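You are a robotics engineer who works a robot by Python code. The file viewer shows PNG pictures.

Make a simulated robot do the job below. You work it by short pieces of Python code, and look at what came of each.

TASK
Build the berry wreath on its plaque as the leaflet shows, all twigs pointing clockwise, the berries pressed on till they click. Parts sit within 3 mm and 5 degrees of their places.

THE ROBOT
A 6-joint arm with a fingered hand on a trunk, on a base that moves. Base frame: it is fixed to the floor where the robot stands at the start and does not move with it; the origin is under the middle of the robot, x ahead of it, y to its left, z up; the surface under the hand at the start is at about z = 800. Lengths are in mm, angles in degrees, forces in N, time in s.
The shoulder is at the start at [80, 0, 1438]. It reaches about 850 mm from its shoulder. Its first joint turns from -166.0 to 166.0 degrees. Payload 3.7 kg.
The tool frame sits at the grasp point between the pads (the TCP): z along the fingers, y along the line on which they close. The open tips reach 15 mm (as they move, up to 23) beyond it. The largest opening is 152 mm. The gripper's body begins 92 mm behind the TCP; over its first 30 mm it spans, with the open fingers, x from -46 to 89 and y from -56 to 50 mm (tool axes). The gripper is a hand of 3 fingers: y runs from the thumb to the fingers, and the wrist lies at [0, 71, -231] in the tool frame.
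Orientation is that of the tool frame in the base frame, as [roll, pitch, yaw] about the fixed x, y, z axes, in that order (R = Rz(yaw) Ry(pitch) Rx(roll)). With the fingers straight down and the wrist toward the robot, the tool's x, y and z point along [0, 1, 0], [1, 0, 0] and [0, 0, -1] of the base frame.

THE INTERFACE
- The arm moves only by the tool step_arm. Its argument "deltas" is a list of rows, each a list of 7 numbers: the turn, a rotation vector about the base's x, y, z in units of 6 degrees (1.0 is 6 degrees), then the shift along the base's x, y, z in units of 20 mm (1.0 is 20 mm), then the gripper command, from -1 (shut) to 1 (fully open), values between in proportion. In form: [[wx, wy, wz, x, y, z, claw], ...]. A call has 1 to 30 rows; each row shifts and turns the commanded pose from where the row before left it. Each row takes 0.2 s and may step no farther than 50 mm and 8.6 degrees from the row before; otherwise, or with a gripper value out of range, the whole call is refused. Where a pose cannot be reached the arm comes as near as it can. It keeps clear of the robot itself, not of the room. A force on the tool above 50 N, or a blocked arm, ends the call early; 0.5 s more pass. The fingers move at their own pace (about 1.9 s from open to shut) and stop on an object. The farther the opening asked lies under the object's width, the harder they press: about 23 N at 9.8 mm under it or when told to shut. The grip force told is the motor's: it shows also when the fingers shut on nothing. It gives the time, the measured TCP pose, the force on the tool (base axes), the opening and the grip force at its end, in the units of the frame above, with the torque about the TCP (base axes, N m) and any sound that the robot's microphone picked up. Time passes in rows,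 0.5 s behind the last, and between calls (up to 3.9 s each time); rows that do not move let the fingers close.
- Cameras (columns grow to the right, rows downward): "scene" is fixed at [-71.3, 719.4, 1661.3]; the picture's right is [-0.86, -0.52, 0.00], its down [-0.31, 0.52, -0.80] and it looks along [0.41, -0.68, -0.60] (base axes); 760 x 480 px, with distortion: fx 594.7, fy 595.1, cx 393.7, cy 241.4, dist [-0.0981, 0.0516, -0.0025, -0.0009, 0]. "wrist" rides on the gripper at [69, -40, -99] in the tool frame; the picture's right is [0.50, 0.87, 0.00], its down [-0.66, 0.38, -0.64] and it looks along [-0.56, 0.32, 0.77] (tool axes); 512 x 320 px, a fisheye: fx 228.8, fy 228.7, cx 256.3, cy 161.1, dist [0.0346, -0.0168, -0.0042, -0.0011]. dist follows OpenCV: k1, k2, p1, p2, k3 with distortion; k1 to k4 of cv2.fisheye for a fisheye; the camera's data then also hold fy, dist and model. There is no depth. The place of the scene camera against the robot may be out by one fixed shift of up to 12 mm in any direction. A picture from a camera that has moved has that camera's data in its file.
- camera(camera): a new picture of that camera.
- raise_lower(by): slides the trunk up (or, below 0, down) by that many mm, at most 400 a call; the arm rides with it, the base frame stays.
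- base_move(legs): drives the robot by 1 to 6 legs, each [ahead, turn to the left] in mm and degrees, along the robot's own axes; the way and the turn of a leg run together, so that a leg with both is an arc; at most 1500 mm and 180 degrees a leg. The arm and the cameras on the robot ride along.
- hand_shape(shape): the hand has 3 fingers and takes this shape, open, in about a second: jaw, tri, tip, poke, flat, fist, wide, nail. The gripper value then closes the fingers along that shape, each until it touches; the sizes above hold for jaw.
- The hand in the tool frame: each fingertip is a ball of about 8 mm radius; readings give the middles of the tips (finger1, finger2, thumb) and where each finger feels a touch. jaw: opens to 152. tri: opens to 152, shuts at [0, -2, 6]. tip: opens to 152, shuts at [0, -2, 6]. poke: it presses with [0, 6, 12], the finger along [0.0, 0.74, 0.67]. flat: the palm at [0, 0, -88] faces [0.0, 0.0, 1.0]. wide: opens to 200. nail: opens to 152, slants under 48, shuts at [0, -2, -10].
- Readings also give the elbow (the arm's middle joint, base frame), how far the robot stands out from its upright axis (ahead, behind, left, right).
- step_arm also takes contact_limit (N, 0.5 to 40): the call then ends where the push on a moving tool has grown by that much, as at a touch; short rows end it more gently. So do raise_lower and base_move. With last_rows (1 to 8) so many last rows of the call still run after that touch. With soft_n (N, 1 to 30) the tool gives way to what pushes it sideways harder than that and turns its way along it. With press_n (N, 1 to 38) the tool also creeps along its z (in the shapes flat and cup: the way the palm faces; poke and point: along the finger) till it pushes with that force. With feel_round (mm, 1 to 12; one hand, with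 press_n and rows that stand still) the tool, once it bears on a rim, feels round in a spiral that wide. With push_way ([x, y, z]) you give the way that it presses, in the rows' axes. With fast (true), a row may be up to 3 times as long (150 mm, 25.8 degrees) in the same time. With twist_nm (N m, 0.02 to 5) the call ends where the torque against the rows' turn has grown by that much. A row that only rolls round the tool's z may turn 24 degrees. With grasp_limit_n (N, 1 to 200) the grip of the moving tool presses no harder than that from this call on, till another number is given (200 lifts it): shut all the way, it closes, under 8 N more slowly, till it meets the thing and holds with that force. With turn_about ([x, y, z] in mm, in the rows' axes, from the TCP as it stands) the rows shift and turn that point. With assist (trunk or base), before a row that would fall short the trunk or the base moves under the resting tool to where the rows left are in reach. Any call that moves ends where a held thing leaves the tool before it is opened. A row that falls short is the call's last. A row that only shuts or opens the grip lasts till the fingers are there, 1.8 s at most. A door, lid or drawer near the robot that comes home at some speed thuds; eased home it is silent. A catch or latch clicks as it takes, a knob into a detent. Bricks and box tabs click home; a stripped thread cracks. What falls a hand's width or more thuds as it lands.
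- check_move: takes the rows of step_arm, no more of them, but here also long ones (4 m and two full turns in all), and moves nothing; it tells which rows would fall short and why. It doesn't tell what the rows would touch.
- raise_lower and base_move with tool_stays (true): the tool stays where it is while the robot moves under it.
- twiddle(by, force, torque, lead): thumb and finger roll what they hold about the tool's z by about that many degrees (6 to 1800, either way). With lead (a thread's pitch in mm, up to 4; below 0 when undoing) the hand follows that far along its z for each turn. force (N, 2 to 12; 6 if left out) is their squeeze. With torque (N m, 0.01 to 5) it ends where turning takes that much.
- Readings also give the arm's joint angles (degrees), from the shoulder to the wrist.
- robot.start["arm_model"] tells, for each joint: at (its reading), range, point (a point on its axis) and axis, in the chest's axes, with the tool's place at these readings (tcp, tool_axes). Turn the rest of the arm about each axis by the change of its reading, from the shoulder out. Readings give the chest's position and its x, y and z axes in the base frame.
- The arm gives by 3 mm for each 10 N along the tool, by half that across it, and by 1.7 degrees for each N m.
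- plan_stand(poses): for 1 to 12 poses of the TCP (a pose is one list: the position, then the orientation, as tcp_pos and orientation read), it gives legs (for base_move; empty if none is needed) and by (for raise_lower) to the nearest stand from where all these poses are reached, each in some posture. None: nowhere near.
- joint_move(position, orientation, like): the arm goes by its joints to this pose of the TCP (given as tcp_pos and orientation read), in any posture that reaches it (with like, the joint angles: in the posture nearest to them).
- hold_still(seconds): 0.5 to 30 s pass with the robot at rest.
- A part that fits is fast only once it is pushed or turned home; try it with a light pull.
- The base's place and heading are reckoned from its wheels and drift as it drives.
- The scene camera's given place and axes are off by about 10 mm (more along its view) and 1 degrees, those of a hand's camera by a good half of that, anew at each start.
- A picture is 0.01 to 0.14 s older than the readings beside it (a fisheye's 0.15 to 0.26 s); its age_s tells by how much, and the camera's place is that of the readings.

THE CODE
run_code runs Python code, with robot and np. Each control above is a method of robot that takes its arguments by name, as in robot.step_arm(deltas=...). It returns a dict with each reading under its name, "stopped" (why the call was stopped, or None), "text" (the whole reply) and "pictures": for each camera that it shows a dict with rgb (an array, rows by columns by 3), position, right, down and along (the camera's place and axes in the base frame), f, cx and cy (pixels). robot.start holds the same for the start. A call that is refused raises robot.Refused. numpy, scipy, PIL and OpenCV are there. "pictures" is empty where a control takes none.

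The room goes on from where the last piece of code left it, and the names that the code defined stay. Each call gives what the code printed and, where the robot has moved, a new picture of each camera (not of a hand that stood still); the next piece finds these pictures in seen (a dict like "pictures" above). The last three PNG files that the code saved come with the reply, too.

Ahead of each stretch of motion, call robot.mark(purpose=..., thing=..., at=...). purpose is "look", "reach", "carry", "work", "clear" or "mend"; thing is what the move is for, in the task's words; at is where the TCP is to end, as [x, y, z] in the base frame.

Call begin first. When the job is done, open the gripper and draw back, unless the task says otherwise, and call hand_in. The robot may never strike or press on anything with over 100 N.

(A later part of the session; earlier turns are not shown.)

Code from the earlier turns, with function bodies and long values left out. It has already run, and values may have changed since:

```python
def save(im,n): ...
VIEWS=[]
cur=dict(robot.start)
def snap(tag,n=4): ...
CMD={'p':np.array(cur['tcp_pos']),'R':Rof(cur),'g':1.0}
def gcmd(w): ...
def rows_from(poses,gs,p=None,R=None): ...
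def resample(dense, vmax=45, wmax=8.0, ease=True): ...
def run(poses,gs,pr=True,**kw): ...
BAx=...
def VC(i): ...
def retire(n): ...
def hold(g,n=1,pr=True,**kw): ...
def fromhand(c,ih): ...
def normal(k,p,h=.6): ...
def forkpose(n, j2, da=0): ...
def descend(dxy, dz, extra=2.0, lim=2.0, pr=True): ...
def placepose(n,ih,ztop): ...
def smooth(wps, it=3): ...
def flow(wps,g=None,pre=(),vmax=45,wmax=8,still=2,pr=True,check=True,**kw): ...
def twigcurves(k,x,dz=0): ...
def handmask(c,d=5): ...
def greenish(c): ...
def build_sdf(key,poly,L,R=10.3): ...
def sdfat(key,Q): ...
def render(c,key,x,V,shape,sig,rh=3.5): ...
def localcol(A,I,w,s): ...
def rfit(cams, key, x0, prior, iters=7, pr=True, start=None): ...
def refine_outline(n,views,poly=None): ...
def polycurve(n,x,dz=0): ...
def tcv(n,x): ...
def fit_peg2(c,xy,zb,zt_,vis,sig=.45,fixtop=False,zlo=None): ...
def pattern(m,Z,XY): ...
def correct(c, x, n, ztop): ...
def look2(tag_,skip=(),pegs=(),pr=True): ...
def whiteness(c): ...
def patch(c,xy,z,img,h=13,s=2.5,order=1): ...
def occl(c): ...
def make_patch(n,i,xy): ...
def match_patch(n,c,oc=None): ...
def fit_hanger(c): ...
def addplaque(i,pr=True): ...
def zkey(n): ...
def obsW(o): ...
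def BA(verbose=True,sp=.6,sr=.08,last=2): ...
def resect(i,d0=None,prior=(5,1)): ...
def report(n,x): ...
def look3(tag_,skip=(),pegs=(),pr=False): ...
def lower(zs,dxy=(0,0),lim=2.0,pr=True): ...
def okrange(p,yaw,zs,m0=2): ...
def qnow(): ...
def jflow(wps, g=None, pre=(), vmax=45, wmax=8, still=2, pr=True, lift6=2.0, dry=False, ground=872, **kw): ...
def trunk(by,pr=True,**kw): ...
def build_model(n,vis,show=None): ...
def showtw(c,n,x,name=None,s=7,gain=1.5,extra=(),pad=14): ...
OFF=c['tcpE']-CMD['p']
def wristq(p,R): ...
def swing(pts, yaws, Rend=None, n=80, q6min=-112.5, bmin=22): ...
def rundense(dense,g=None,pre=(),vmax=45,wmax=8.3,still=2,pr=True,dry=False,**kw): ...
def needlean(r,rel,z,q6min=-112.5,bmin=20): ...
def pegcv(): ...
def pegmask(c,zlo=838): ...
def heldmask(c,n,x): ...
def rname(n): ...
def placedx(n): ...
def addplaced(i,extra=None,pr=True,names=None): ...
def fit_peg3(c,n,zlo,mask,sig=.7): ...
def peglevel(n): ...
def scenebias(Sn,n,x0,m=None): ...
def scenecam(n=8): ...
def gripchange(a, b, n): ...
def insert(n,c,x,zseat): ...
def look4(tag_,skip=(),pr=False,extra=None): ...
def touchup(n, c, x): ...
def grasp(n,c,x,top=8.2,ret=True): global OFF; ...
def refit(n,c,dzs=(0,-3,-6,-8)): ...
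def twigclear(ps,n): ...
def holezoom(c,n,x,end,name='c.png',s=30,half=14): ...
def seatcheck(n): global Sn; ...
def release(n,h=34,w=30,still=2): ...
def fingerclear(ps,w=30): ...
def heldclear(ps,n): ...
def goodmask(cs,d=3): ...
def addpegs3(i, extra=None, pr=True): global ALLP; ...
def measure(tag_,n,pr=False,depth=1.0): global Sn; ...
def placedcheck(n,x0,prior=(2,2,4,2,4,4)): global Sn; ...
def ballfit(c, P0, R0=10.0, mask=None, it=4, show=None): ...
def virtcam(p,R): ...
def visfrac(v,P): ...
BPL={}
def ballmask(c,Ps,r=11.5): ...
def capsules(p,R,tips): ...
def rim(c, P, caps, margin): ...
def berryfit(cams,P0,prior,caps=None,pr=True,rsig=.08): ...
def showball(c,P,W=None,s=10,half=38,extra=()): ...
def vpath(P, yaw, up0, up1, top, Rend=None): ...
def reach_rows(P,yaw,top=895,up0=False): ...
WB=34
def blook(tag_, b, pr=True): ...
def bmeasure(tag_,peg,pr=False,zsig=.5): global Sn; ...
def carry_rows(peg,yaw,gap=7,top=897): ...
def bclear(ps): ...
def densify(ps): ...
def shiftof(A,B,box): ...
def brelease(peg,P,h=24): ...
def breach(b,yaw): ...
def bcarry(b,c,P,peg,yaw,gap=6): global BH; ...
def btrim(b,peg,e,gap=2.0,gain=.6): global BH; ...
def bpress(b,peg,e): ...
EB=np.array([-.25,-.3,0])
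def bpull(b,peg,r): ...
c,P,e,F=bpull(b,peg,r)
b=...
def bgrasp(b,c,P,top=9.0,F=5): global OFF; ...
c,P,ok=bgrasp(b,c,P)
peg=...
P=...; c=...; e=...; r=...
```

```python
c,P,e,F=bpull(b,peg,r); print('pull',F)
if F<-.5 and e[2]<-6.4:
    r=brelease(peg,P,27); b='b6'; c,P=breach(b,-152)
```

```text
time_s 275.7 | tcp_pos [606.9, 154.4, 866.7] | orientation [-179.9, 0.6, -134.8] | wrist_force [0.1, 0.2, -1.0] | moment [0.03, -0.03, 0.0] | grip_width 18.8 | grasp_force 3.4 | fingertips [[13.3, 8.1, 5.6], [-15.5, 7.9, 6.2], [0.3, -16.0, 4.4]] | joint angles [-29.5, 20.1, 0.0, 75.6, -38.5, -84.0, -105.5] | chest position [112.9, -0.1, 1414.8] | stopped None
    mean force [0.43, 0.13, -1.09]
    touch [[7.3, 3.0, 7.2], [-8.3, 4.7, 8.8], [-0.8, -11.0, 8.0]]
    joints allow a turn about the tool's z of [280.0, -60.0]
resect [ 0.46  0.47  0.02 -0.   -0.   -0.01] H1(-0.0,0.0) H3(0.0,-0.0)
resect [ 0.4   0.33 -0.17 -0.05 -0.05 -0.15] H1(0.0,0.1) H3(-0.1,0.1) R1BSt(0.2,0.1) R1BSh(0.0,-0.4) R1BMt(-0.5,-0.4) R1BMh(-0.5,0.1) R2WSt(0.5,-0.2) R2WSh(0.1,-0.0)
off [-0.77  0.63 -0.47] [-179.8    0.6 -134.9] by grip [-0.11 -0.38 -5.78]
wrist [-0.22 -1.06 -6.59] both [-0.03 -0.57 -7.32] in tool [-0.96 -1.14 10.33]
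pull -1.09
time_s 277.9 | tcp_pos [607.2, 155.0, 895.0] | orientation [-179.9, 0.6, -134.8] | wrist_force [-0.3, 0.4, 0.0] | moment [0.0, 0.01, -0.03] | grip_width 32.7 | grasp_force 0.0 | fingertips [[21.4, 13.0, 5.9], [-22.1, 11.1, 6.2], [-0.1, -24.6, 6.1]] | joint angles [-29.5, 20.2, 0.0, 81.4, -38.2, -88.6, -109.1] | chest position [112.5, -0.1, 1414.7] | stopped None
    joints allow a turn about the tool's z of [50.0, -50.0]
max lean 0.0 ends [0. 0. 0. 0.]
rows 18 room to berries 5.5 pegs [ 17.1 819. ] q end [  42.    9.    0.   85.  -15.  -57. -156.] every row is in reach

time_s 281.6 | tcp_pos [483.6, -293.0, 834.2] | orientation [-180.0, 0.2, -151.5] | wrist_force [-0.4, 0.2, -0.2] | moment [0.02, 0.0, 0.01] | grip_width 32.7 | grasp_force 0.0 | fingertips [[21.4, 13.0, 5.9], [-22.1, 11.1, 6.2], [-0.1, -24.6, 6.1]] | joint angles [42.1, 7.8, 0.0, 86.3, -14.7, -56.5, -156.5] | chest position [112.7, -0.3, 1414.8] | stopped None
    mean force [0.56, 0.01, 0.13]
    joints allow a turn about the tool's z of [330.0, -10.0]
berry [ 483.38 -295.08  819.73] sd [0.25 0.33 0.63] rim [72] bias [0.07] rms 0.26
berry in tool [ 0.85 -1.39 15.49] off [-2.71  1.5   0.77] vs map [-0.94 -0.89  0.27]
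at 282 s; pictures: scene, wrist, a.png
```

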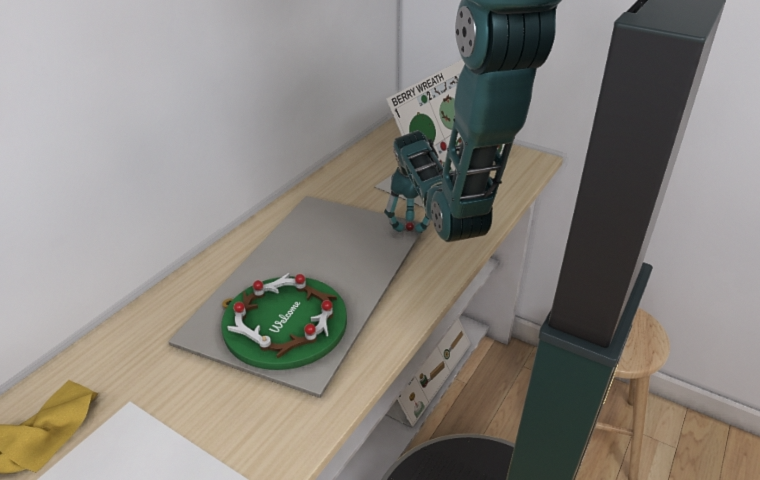

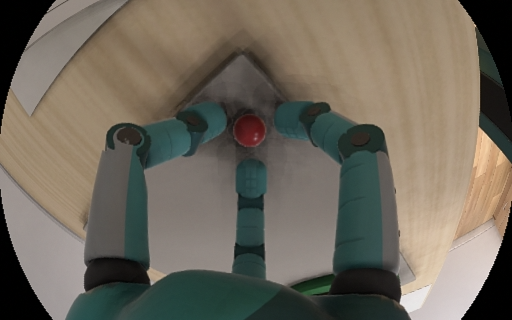

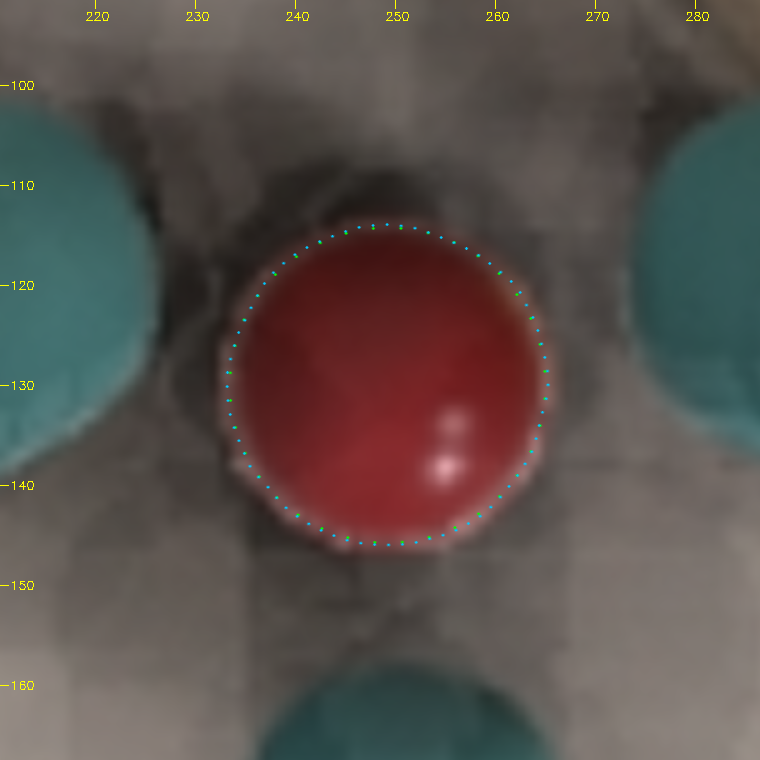

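```python
c,P,ok=bgrasp(b,c,P)
if ok:
    peg='P6'; c,P,e=bcarry(b,c,P,peg,-144,5.5)
```

```text
time_s 282.8 | tcp_pos [484.0, -294.2, 826.9] | orientation [-180.0, 0.2, -151.5] | wrist_force [-0.7, 0.6, 0.5] | moment [-0.03, 0.0, 0.0] | grip_width 33.1 | grasp_force 0.0 | fingertips [[21.4, 13.0, 5.9], [-22.1, 11.1, 6.2], [-0.1, -24.6, 6.1]] | joint angles [42.3, 8.2, 0.0, 84.4, -14.8, -54.9, -156.3] | chest position [112.6, -0.1, 1414.8] | stopped None
    touch [[21.1, 12.4, 16.0], None, None]
    joints allow a turn about the tool's z of [330.0, -10.0]
berry [ 483.63 -295.15  819.17] sd [0.26 0.36 0.63] rim [72] bias [-0.08] rms 0.23
berry in tool [0.81 0.24 8.14] off [-2.    1.1  -0.64] vs map [-0.7  -0.97 -0.28]
time_s 284.1 | tcp_pos [484.0, -294.3, 827.0] | orientation [-180.0, 0.2, -151.5] | wrist_force [0.0, 0.2, 1.7] | moment [-0.02, 0.03, 0.0] | grip_width 15.5 | grasp_force 4.8 | fingertips [[14.2, 8.8, 5.8], [-14.0, 7.2, 5.7], [0.3, -13.8, 6.0]] | joint angles [42.2, 8.2, 0.0, 84.4, -14.9, -55.0, -156.3] | chest position [112.7, -0.3, 1414.7] | stopped None
    mean force [-0.82, 0.04, 1.85]
    touch [[9.3, 6.3, 8.9], [-8.9, 5.3, 6.8], [-0.7, -8.1, 7.3]]
    joints allow a turn about the tool's z of [330.0, -10.0]
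berry [ 482.34 -294.62  819.26] sd [0.19 0.23 0.37] rim [34] bias [0.] rms 0.32
berry in tool [1.67 1.41 8.13]
max lean 0.0 ends [0. 0. 0. 0.]
rows 21 room 5.6 every row is in reach

time_s 288.3 | tcp_pos [516.2, 191.4, 879.3] | orientation [180.0, 0.3, -143.6] | wrist_force [0.2, -0.7, -0.3] | moment [0.01, 0.0, 0.01] | grip_width 15.4 | grasp_force 5.2 | fingertips [[14.2, 8.8, 5.8], [-14.0, 7.2, 5.7], [0.3, -13.8, 6.0]] | joint angles [-41.3, 13.0, 0.0, 89.0, -40.9, -102.0, -93.9] | chest position [112.8, 0.3, 1414.8] | stopped None
    mean force [-0.5, 0.16, -0.17]
    touch [[8.7, 6.2, 7.5], [-8.8, 4.6, 7.3], [0.3, -8.6, 6.7]]
    joints allow a turn about the tool's z of [20.0, -70.0]
resect [ 0.69 -0.39  0.3   0.01 -0.   -0.04] H1(-0.1,0.1) H3(0.1,-0.1)
resect [ 1.29 -0.31 -0.28  0.02 -0.03 -0.33] H1(0.2,0.0) H3(0.1,-0.1) R1BSt(0.5,-0.1) R1BSh(-0.2,-0.3) R1BMt(-0.2,0.0) R1BMh(-0.4,0.4) R2WMt(-0.7,0.3) R2WMh(0.2,0.0)
off [-0.66  0.79  0.51] [ 180.     0.3 -143.9] by grip [0.37 0.02 7.  ]
wrist [0.89 0.39 7.24] both [1.03 0.66 6.84] in tool [0.76 1.54 8.29]
at 288 s; pictures: scene, wrist, b.png, a.png
```

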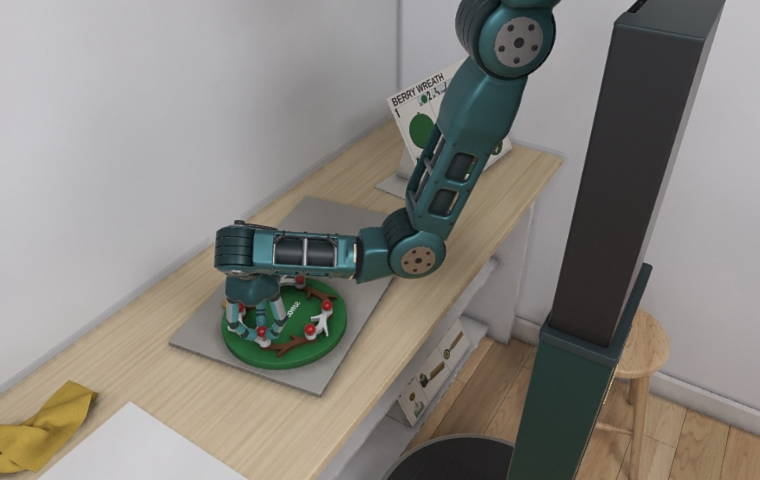

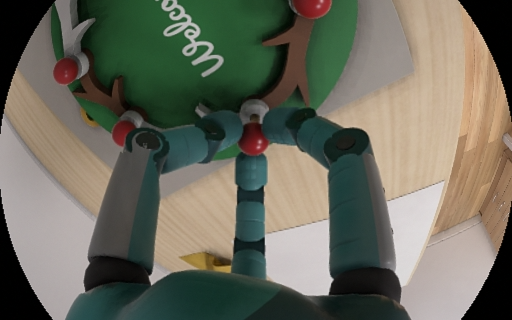

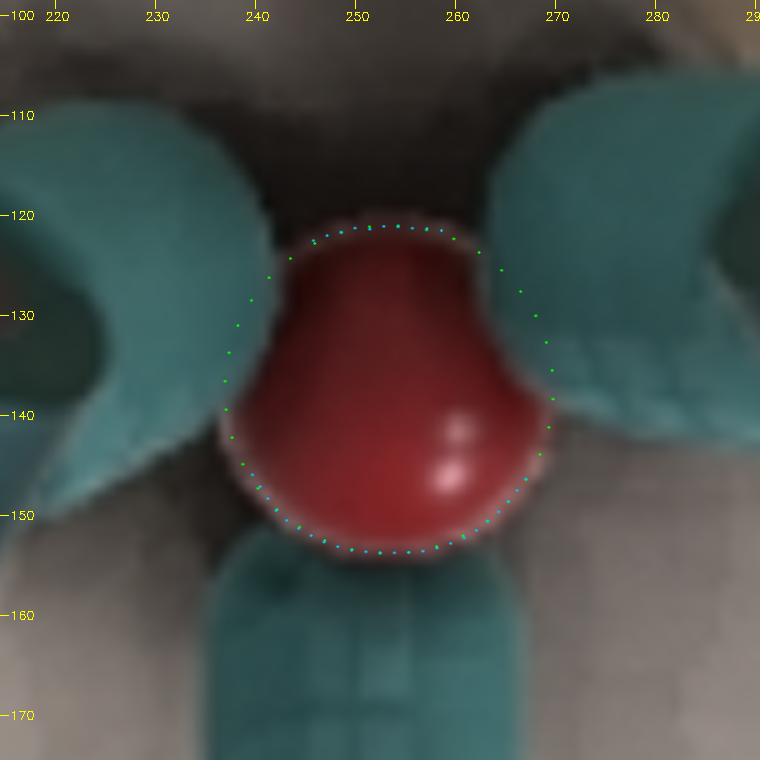

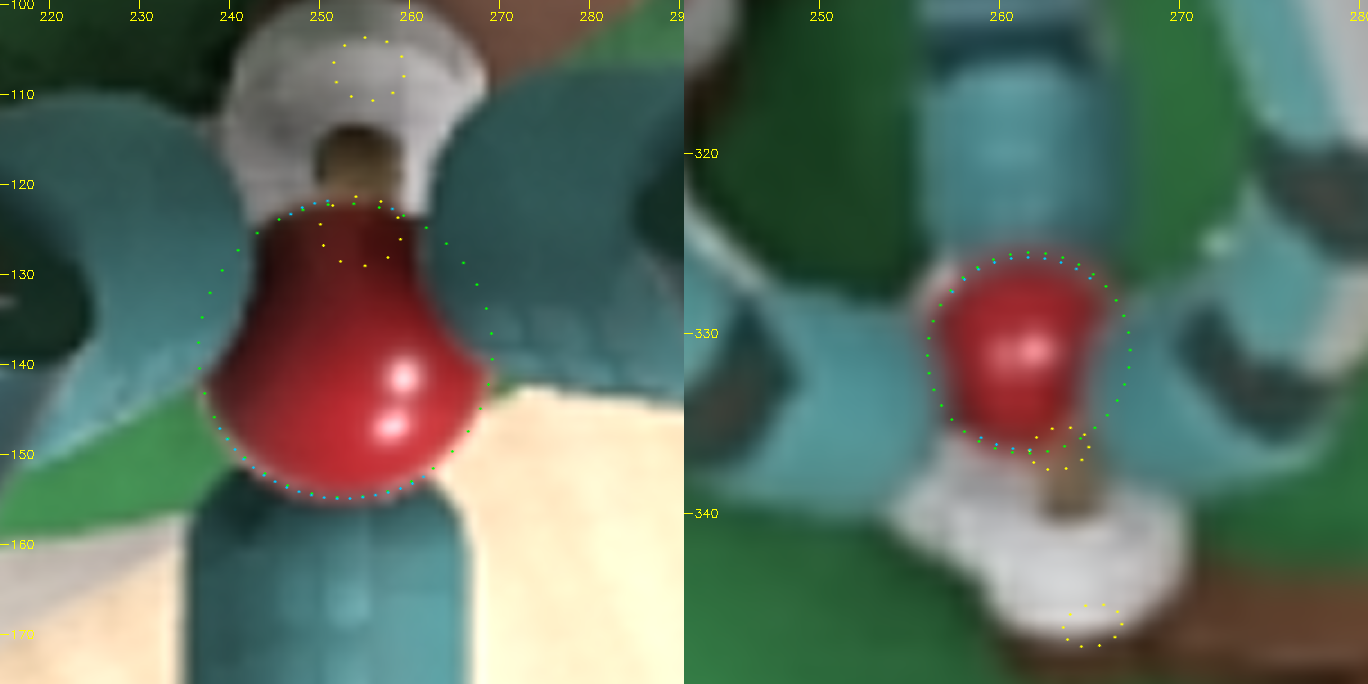

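```python
BH=c['RtE'].T@(P-c['tcpE'])
c,P,e=btrim(b,peg,e-EB,2.0,.55); e=e-EB
if np.hypot(*e[:2])<.7:
    c,P,e,heard,r=bpress(b,peg,e); print('heard',heard)
```

```text
time_s 290.0 | tcp_pos [515.7, 189.5, 873.7] | orientation [180.0, 0.3, -143.6] | wrist_force [0.6, 0.5, -1.1] | moment [-0.02, -0.01, -0.01] | grip_width 15.9 | grasp_force 4.7 | fingertips [[15.8, 8.1, 6.1], [-14.0, 7.2, 5.7], [0.5, -14.9, 5.9]] | joint angles [-41.4, 12.7, 0.0, 88.2, -40.8, -101.3, -93.2] | chest position [112.7, 0.0, 1414.8] | stopped None
    mean force [0.13, 0.05, -0.04]
    touch [[9.3, 6.6, 7.2], [-10.2, 4.6, 7.5], [0.8, -7.6, 7.0]]
    joints allow a turn about the tool's z of [20.0, -70.0]
resect [ 0.71  0.72  0.42  0.01 -0.   -0.01] H1(-0.0,0.0) H3(0.0,-0.0)
resect [ 1.02  0.71 -0.09  0.01 -0.01 -0.04] H1(0.2,0.1) H3(0.1,-0.1) R1BSt(0.5,-0.0) R1BSh(-0.0,-0.4) R1BMt(-0.2,-0.1) R1BMh(-0.3,0.3) R2WMt(-0.5,0.3) R2WMh(0.0,0.0)
off [-0.95  0.63  0.06] [ 180.     0.3 -143.6] by grip [ 0.04 -0.04  1.55]
wrist [ 0.26 -0.04  1.69] both [0.27 0.   1.61] in tool [0.55 1.44 8.23]
time_s 293.1 | tcp_pos [515.5, 190.8, 864.6] | orientation [180.0, 0.4, -143.6] | wrist_force [0.5, 0.0, 2.7] | moment [-0.02, 0.01, -0.01] | grip_width 15.6 | grasp_force 5.0 | fingertips [[14.9, 8.8, 6.2], [-14.0, 7.2, 5.7], [0.5, -14.9, 5.9]] | joint angles [-41.4, 12.6, 0.0, 86.2, -40.5, -99.7, -91.8] | chest position [112.4, -0.2, 1414.7] | stopped stopped in row 13: the force on the tool changed by as much as was asked; the commanded pose now lies on the row's line, as far along as the tool got
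    touch [[9.0, 5.5, 6.9], [-8.9, 5.4, 7.7], [0.2, -9.5, 6.6]]
    joints allow a turn about the tool's z of [30.0, -70.0]
    heard snap
    stopped in row 13 the force on the tool changed by as much as was asked; the commanded pose now lies on the row's line, as far along as the tool got
resect [ 1.09 -0.56  0.59  0.01 -0.   -0.03] H1(-0.1,0.1) H3(0.1,-0.1)
resect [ 1.31 -0.55  0.18 -0.01  0.   -0.01] H1(0.1,0.1) H3(0.2,-0.2) R1BSt(0.4,0.0) R1BSh(0.1,-0.5) R1BMt(-0.2,-0.1) R1BMh(-0.4,0.2) R2WMt(-0.6,0.3) R2WMh(-0.0,0.1)
off [-0.84  0.7  -0.27] [ 180.     0.4 -143.6] by grip [-0.06 -0.09 -7.88]
wrist [-0.06 -0.18 -7.58] both [-0.12 -0.3  -7.4 ] in tool [0.93 1.41 7.81]
heard snap
at 293 s; pictures: scene, wrist, a.png
```

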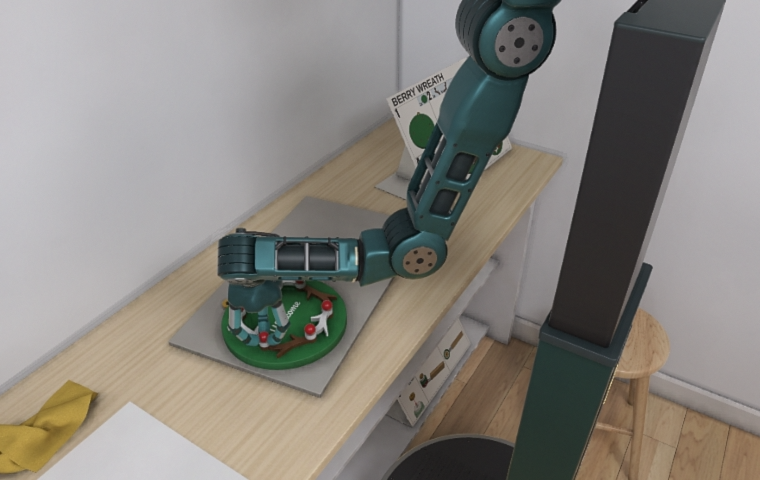

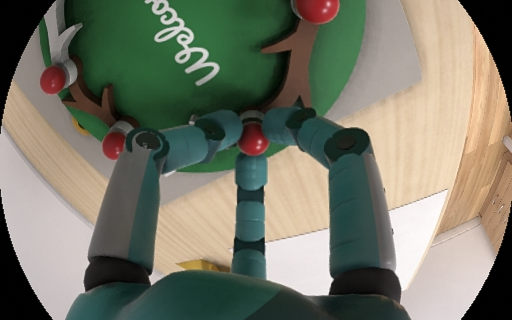

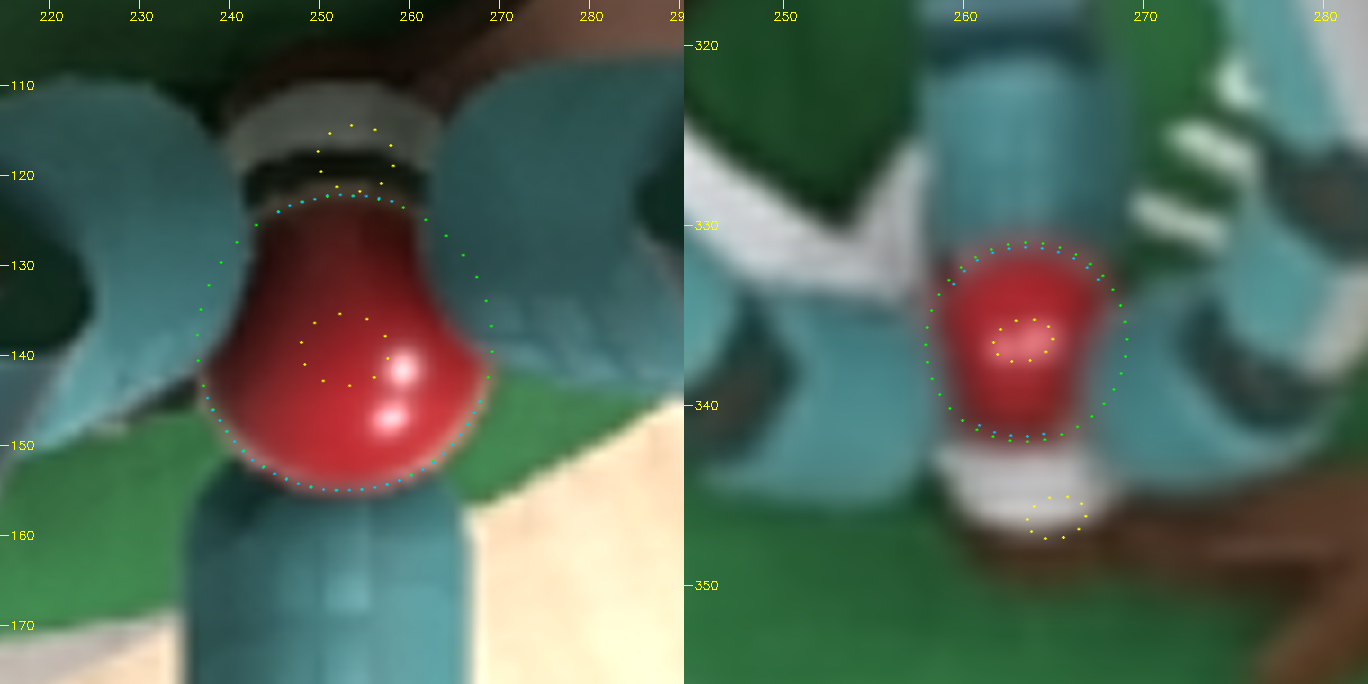

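```python
c,P,e,F=bpull(b,peg,r); print('pull',F)
if F<-.5 and e[2]<-6.4:
    BPL[peg]=P.copy(); pS=CMD['p'].copy(); RS=CMD['R']; PE=np.array([490,-20,985.])
    pre=[(pS+[0,0,dz],RS) for dz in (-.5,0,2,10,26)]
    CMD['p']=pre[-1][0]
    try: dense=swing([pre[-1][0],pS+[0,-25,65],(500,60,975),PE],[-144,-138,-128,-125],q6min=-113)
    finally: CMD['p']=pS
    ps=pre+resample(dense,42,8); ps+=[ps[-1]]*4
    gs=[gcmd(WB)]*7+[1.0]*(len(ps)-7)
    t=robot.check_move(deltas=rows_from(ps,gs))['text']; print(t, [np.round(p) for p,_ in ps])
    assert t.startswith('every')
    robot.mark(purpose='clear',thing='berry wreath',at=list(PE))
    r=run(ps,gs)
```

```text
time_s 294.6 | tcp_pos [516.2, 189.9, 865.8] | orientation [180.0, 0.3, -143.6] | wrist_force [0.4, -0.2, -2.1] | moment [0.01, 0.0, 0.02] | grip_width 14.2 | grasp_force 5.2 | fingertips [[14.9, 8.8, 6.2], [-14.0, 7.2, 5.7], [0.3, -14.0, 6.5]] | joint angles [-41.4, 12.6, 0.0, 86.7, -40.6, -100.1, -92.1] | chest position [112.9, 0.1, 1414.8] | stopped None
    mean force [0.31, -0.05, -2.12]
    touch [[9.3, 6.4, 7.1], [-8.7, 4.7, 7.7], [-0.1, -8.7, 7.5]]
    joints allow a turn about the tool's z of [20.0, -70.0]
resect [ 0.48 -0.16  0.54  0.   -0.   -0.02] H1(-0.0,0.1) H3(0.0,-0.1)
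resect [ 0.7  -0.16  0.1  -0.03  0.    0.02] H1(0.1,0.1) H3(0.2,-0.2) R1BSt(0.5,-0.0) R1BSh(0.0,-0.5) R1BMt(-0.1,-0.1) R1BMh(-0.4,0.2) R2WMt(-0.6,0.3) R2WMh(-0.0,0.1)
off [-0.88  0.63 -2.67] [ 180.     0.3 -143.6] by grip [-0.11 -0.17 -6.28]
wrist [-0.36 -0.72 -6.87] both [-0.2  -0.39 -7.4 ] in tool [0.97 1.41 9.41]
pull -2.12
max lean 0.0 ends [0. 0. 0. 0.]
every row is in reach
fingertips at the last pose, as now bent (base frame): [[473.0, -26.0, 978.0], [490.0, -3.0, 978.0], [500.0, -27.0, 978.0]] [array([518., 189., 868.]), array([518., 189., 869.]), array([518., 189., 871.]), array([518., 189., 879.]), array([518., 189., 895.]), array([517., 175., 910.]), array([513., 143., 932.]), array([508., 108., 949.]), array([503.,  72., 963.]), array([497.,  35., 974.]), array([492.,  -3., 982.]), array([490., -20., 985.]), array([490., -20., 985.]), array([490., -20., 985.]), array([490., -20., 985.]), array([490., -20., 985.])]
time_s 298.8 | tcp_pos [488.2, -19.0, 981.8] | orientation [179.9, 0.2, -124.7] | wrist_force [0.5, 0.3, 0.4] | moment [0.0, 0.01, 0.01] | grip_width 149.9 | grasp_force 0.0 | fingertips [[72.8, 41.5, 5.3], [-73.1, 42.0, 6.6], [0.1, -84.1, 6.5]] | joint angles [-5.1, -3.4, 0.0, 133.5, -24.4, -96.7, -150.4] | chest position [112.7, -0.1, 1414.8] | stopped None
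    mean force [-0.04, -0.27, -0.08]
    joints allow a turn about the tool's z of [30.0, -20.0]
at 299 s; pictures: scene, wrist, a.png
```

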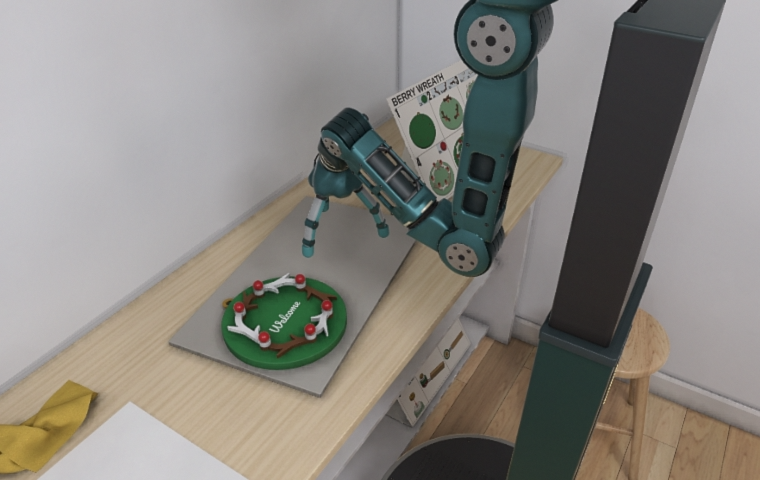

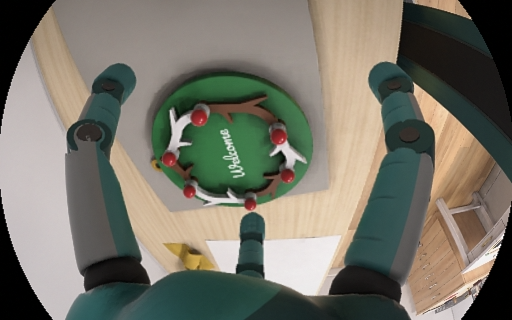

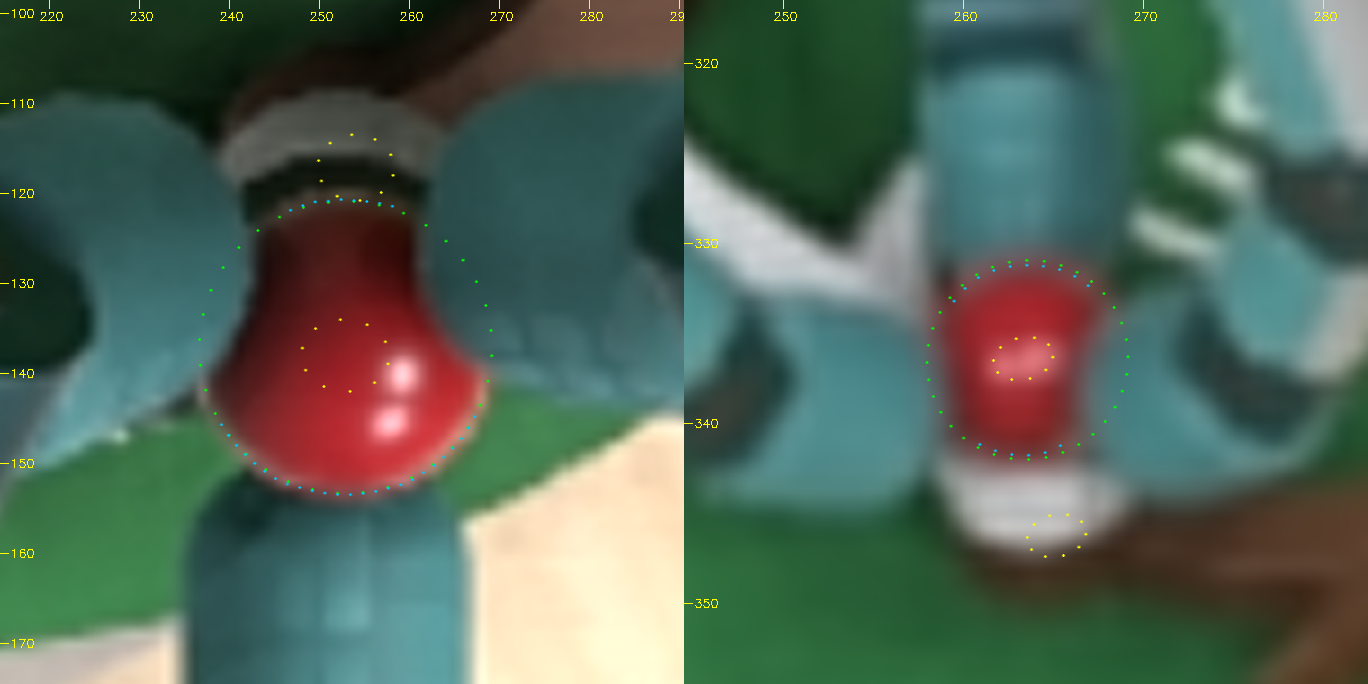

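```python
r=robot.camera(camera="scene")
from PIL import Image
im=r['pictures']['scene']['rgb']
Image.fromarray(im).resize((1520,960),Image.LANCZOS).save('final_full.png')
Image.fromarray(im[255:385,205:365]).resize((1280,1040),Image.LANCZOS).save('final_zoom.png')
print(r['text'][:600])
```

```text
taken
at 299 s; pictures: final_full.png, final_zoom.png
```

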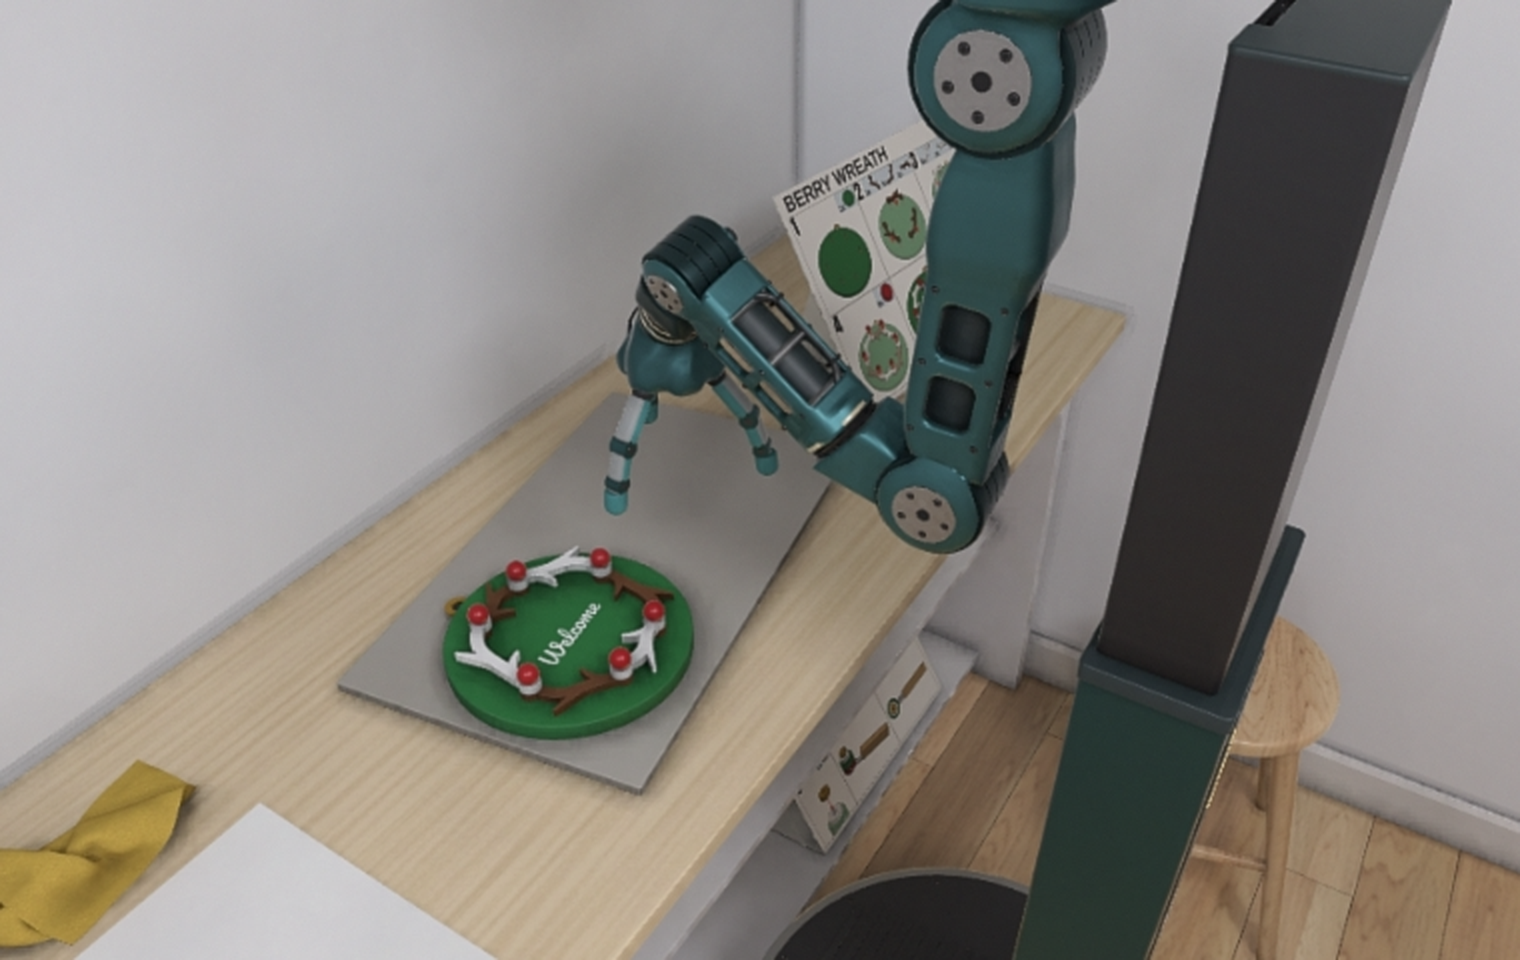

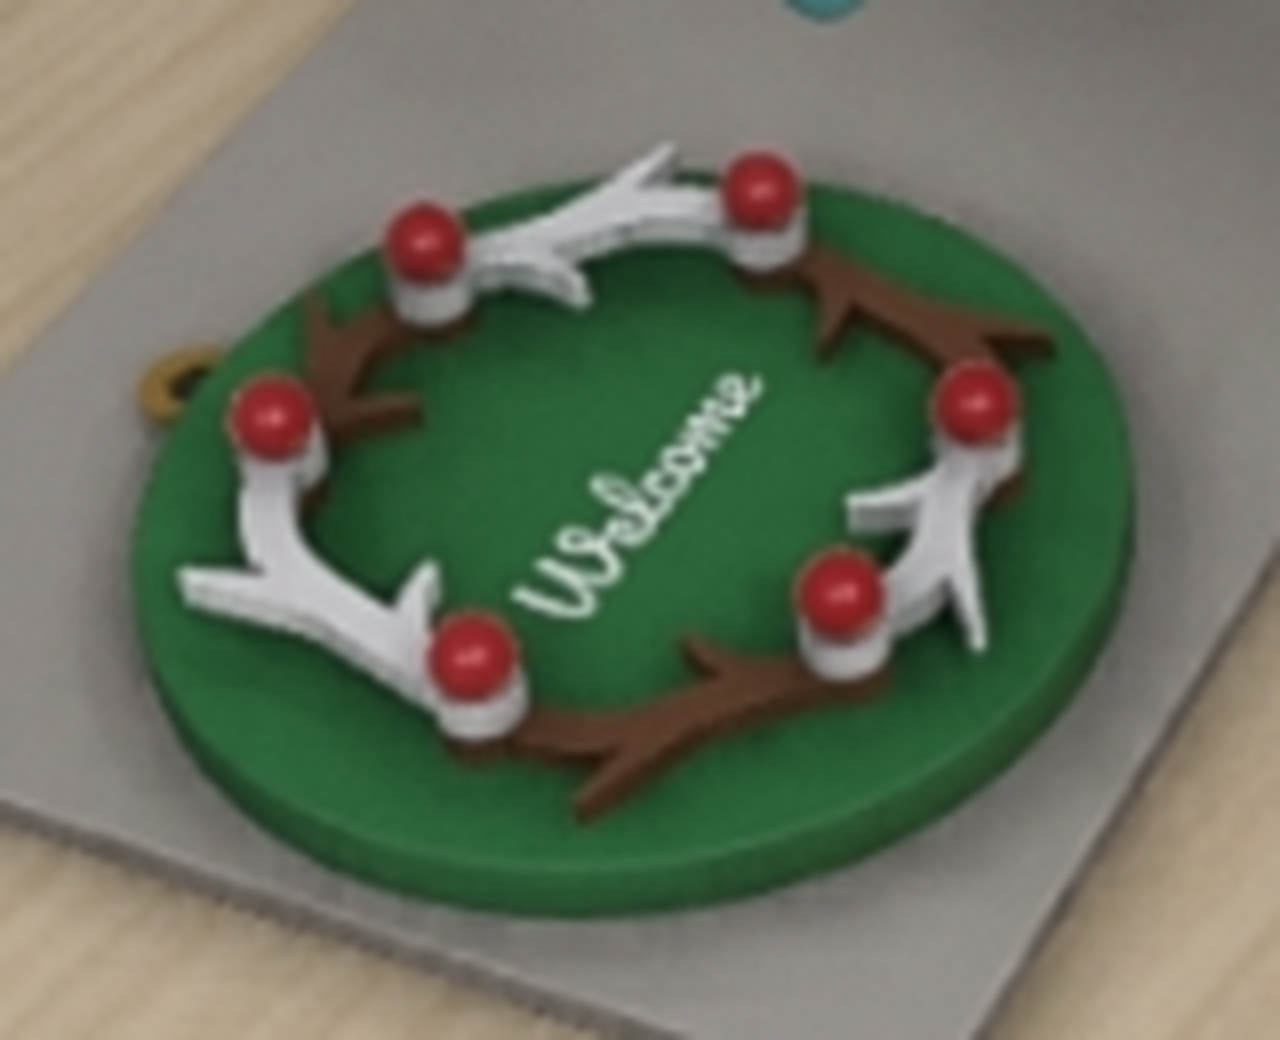

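Request:
hand_in()

```text
Handed in.
```

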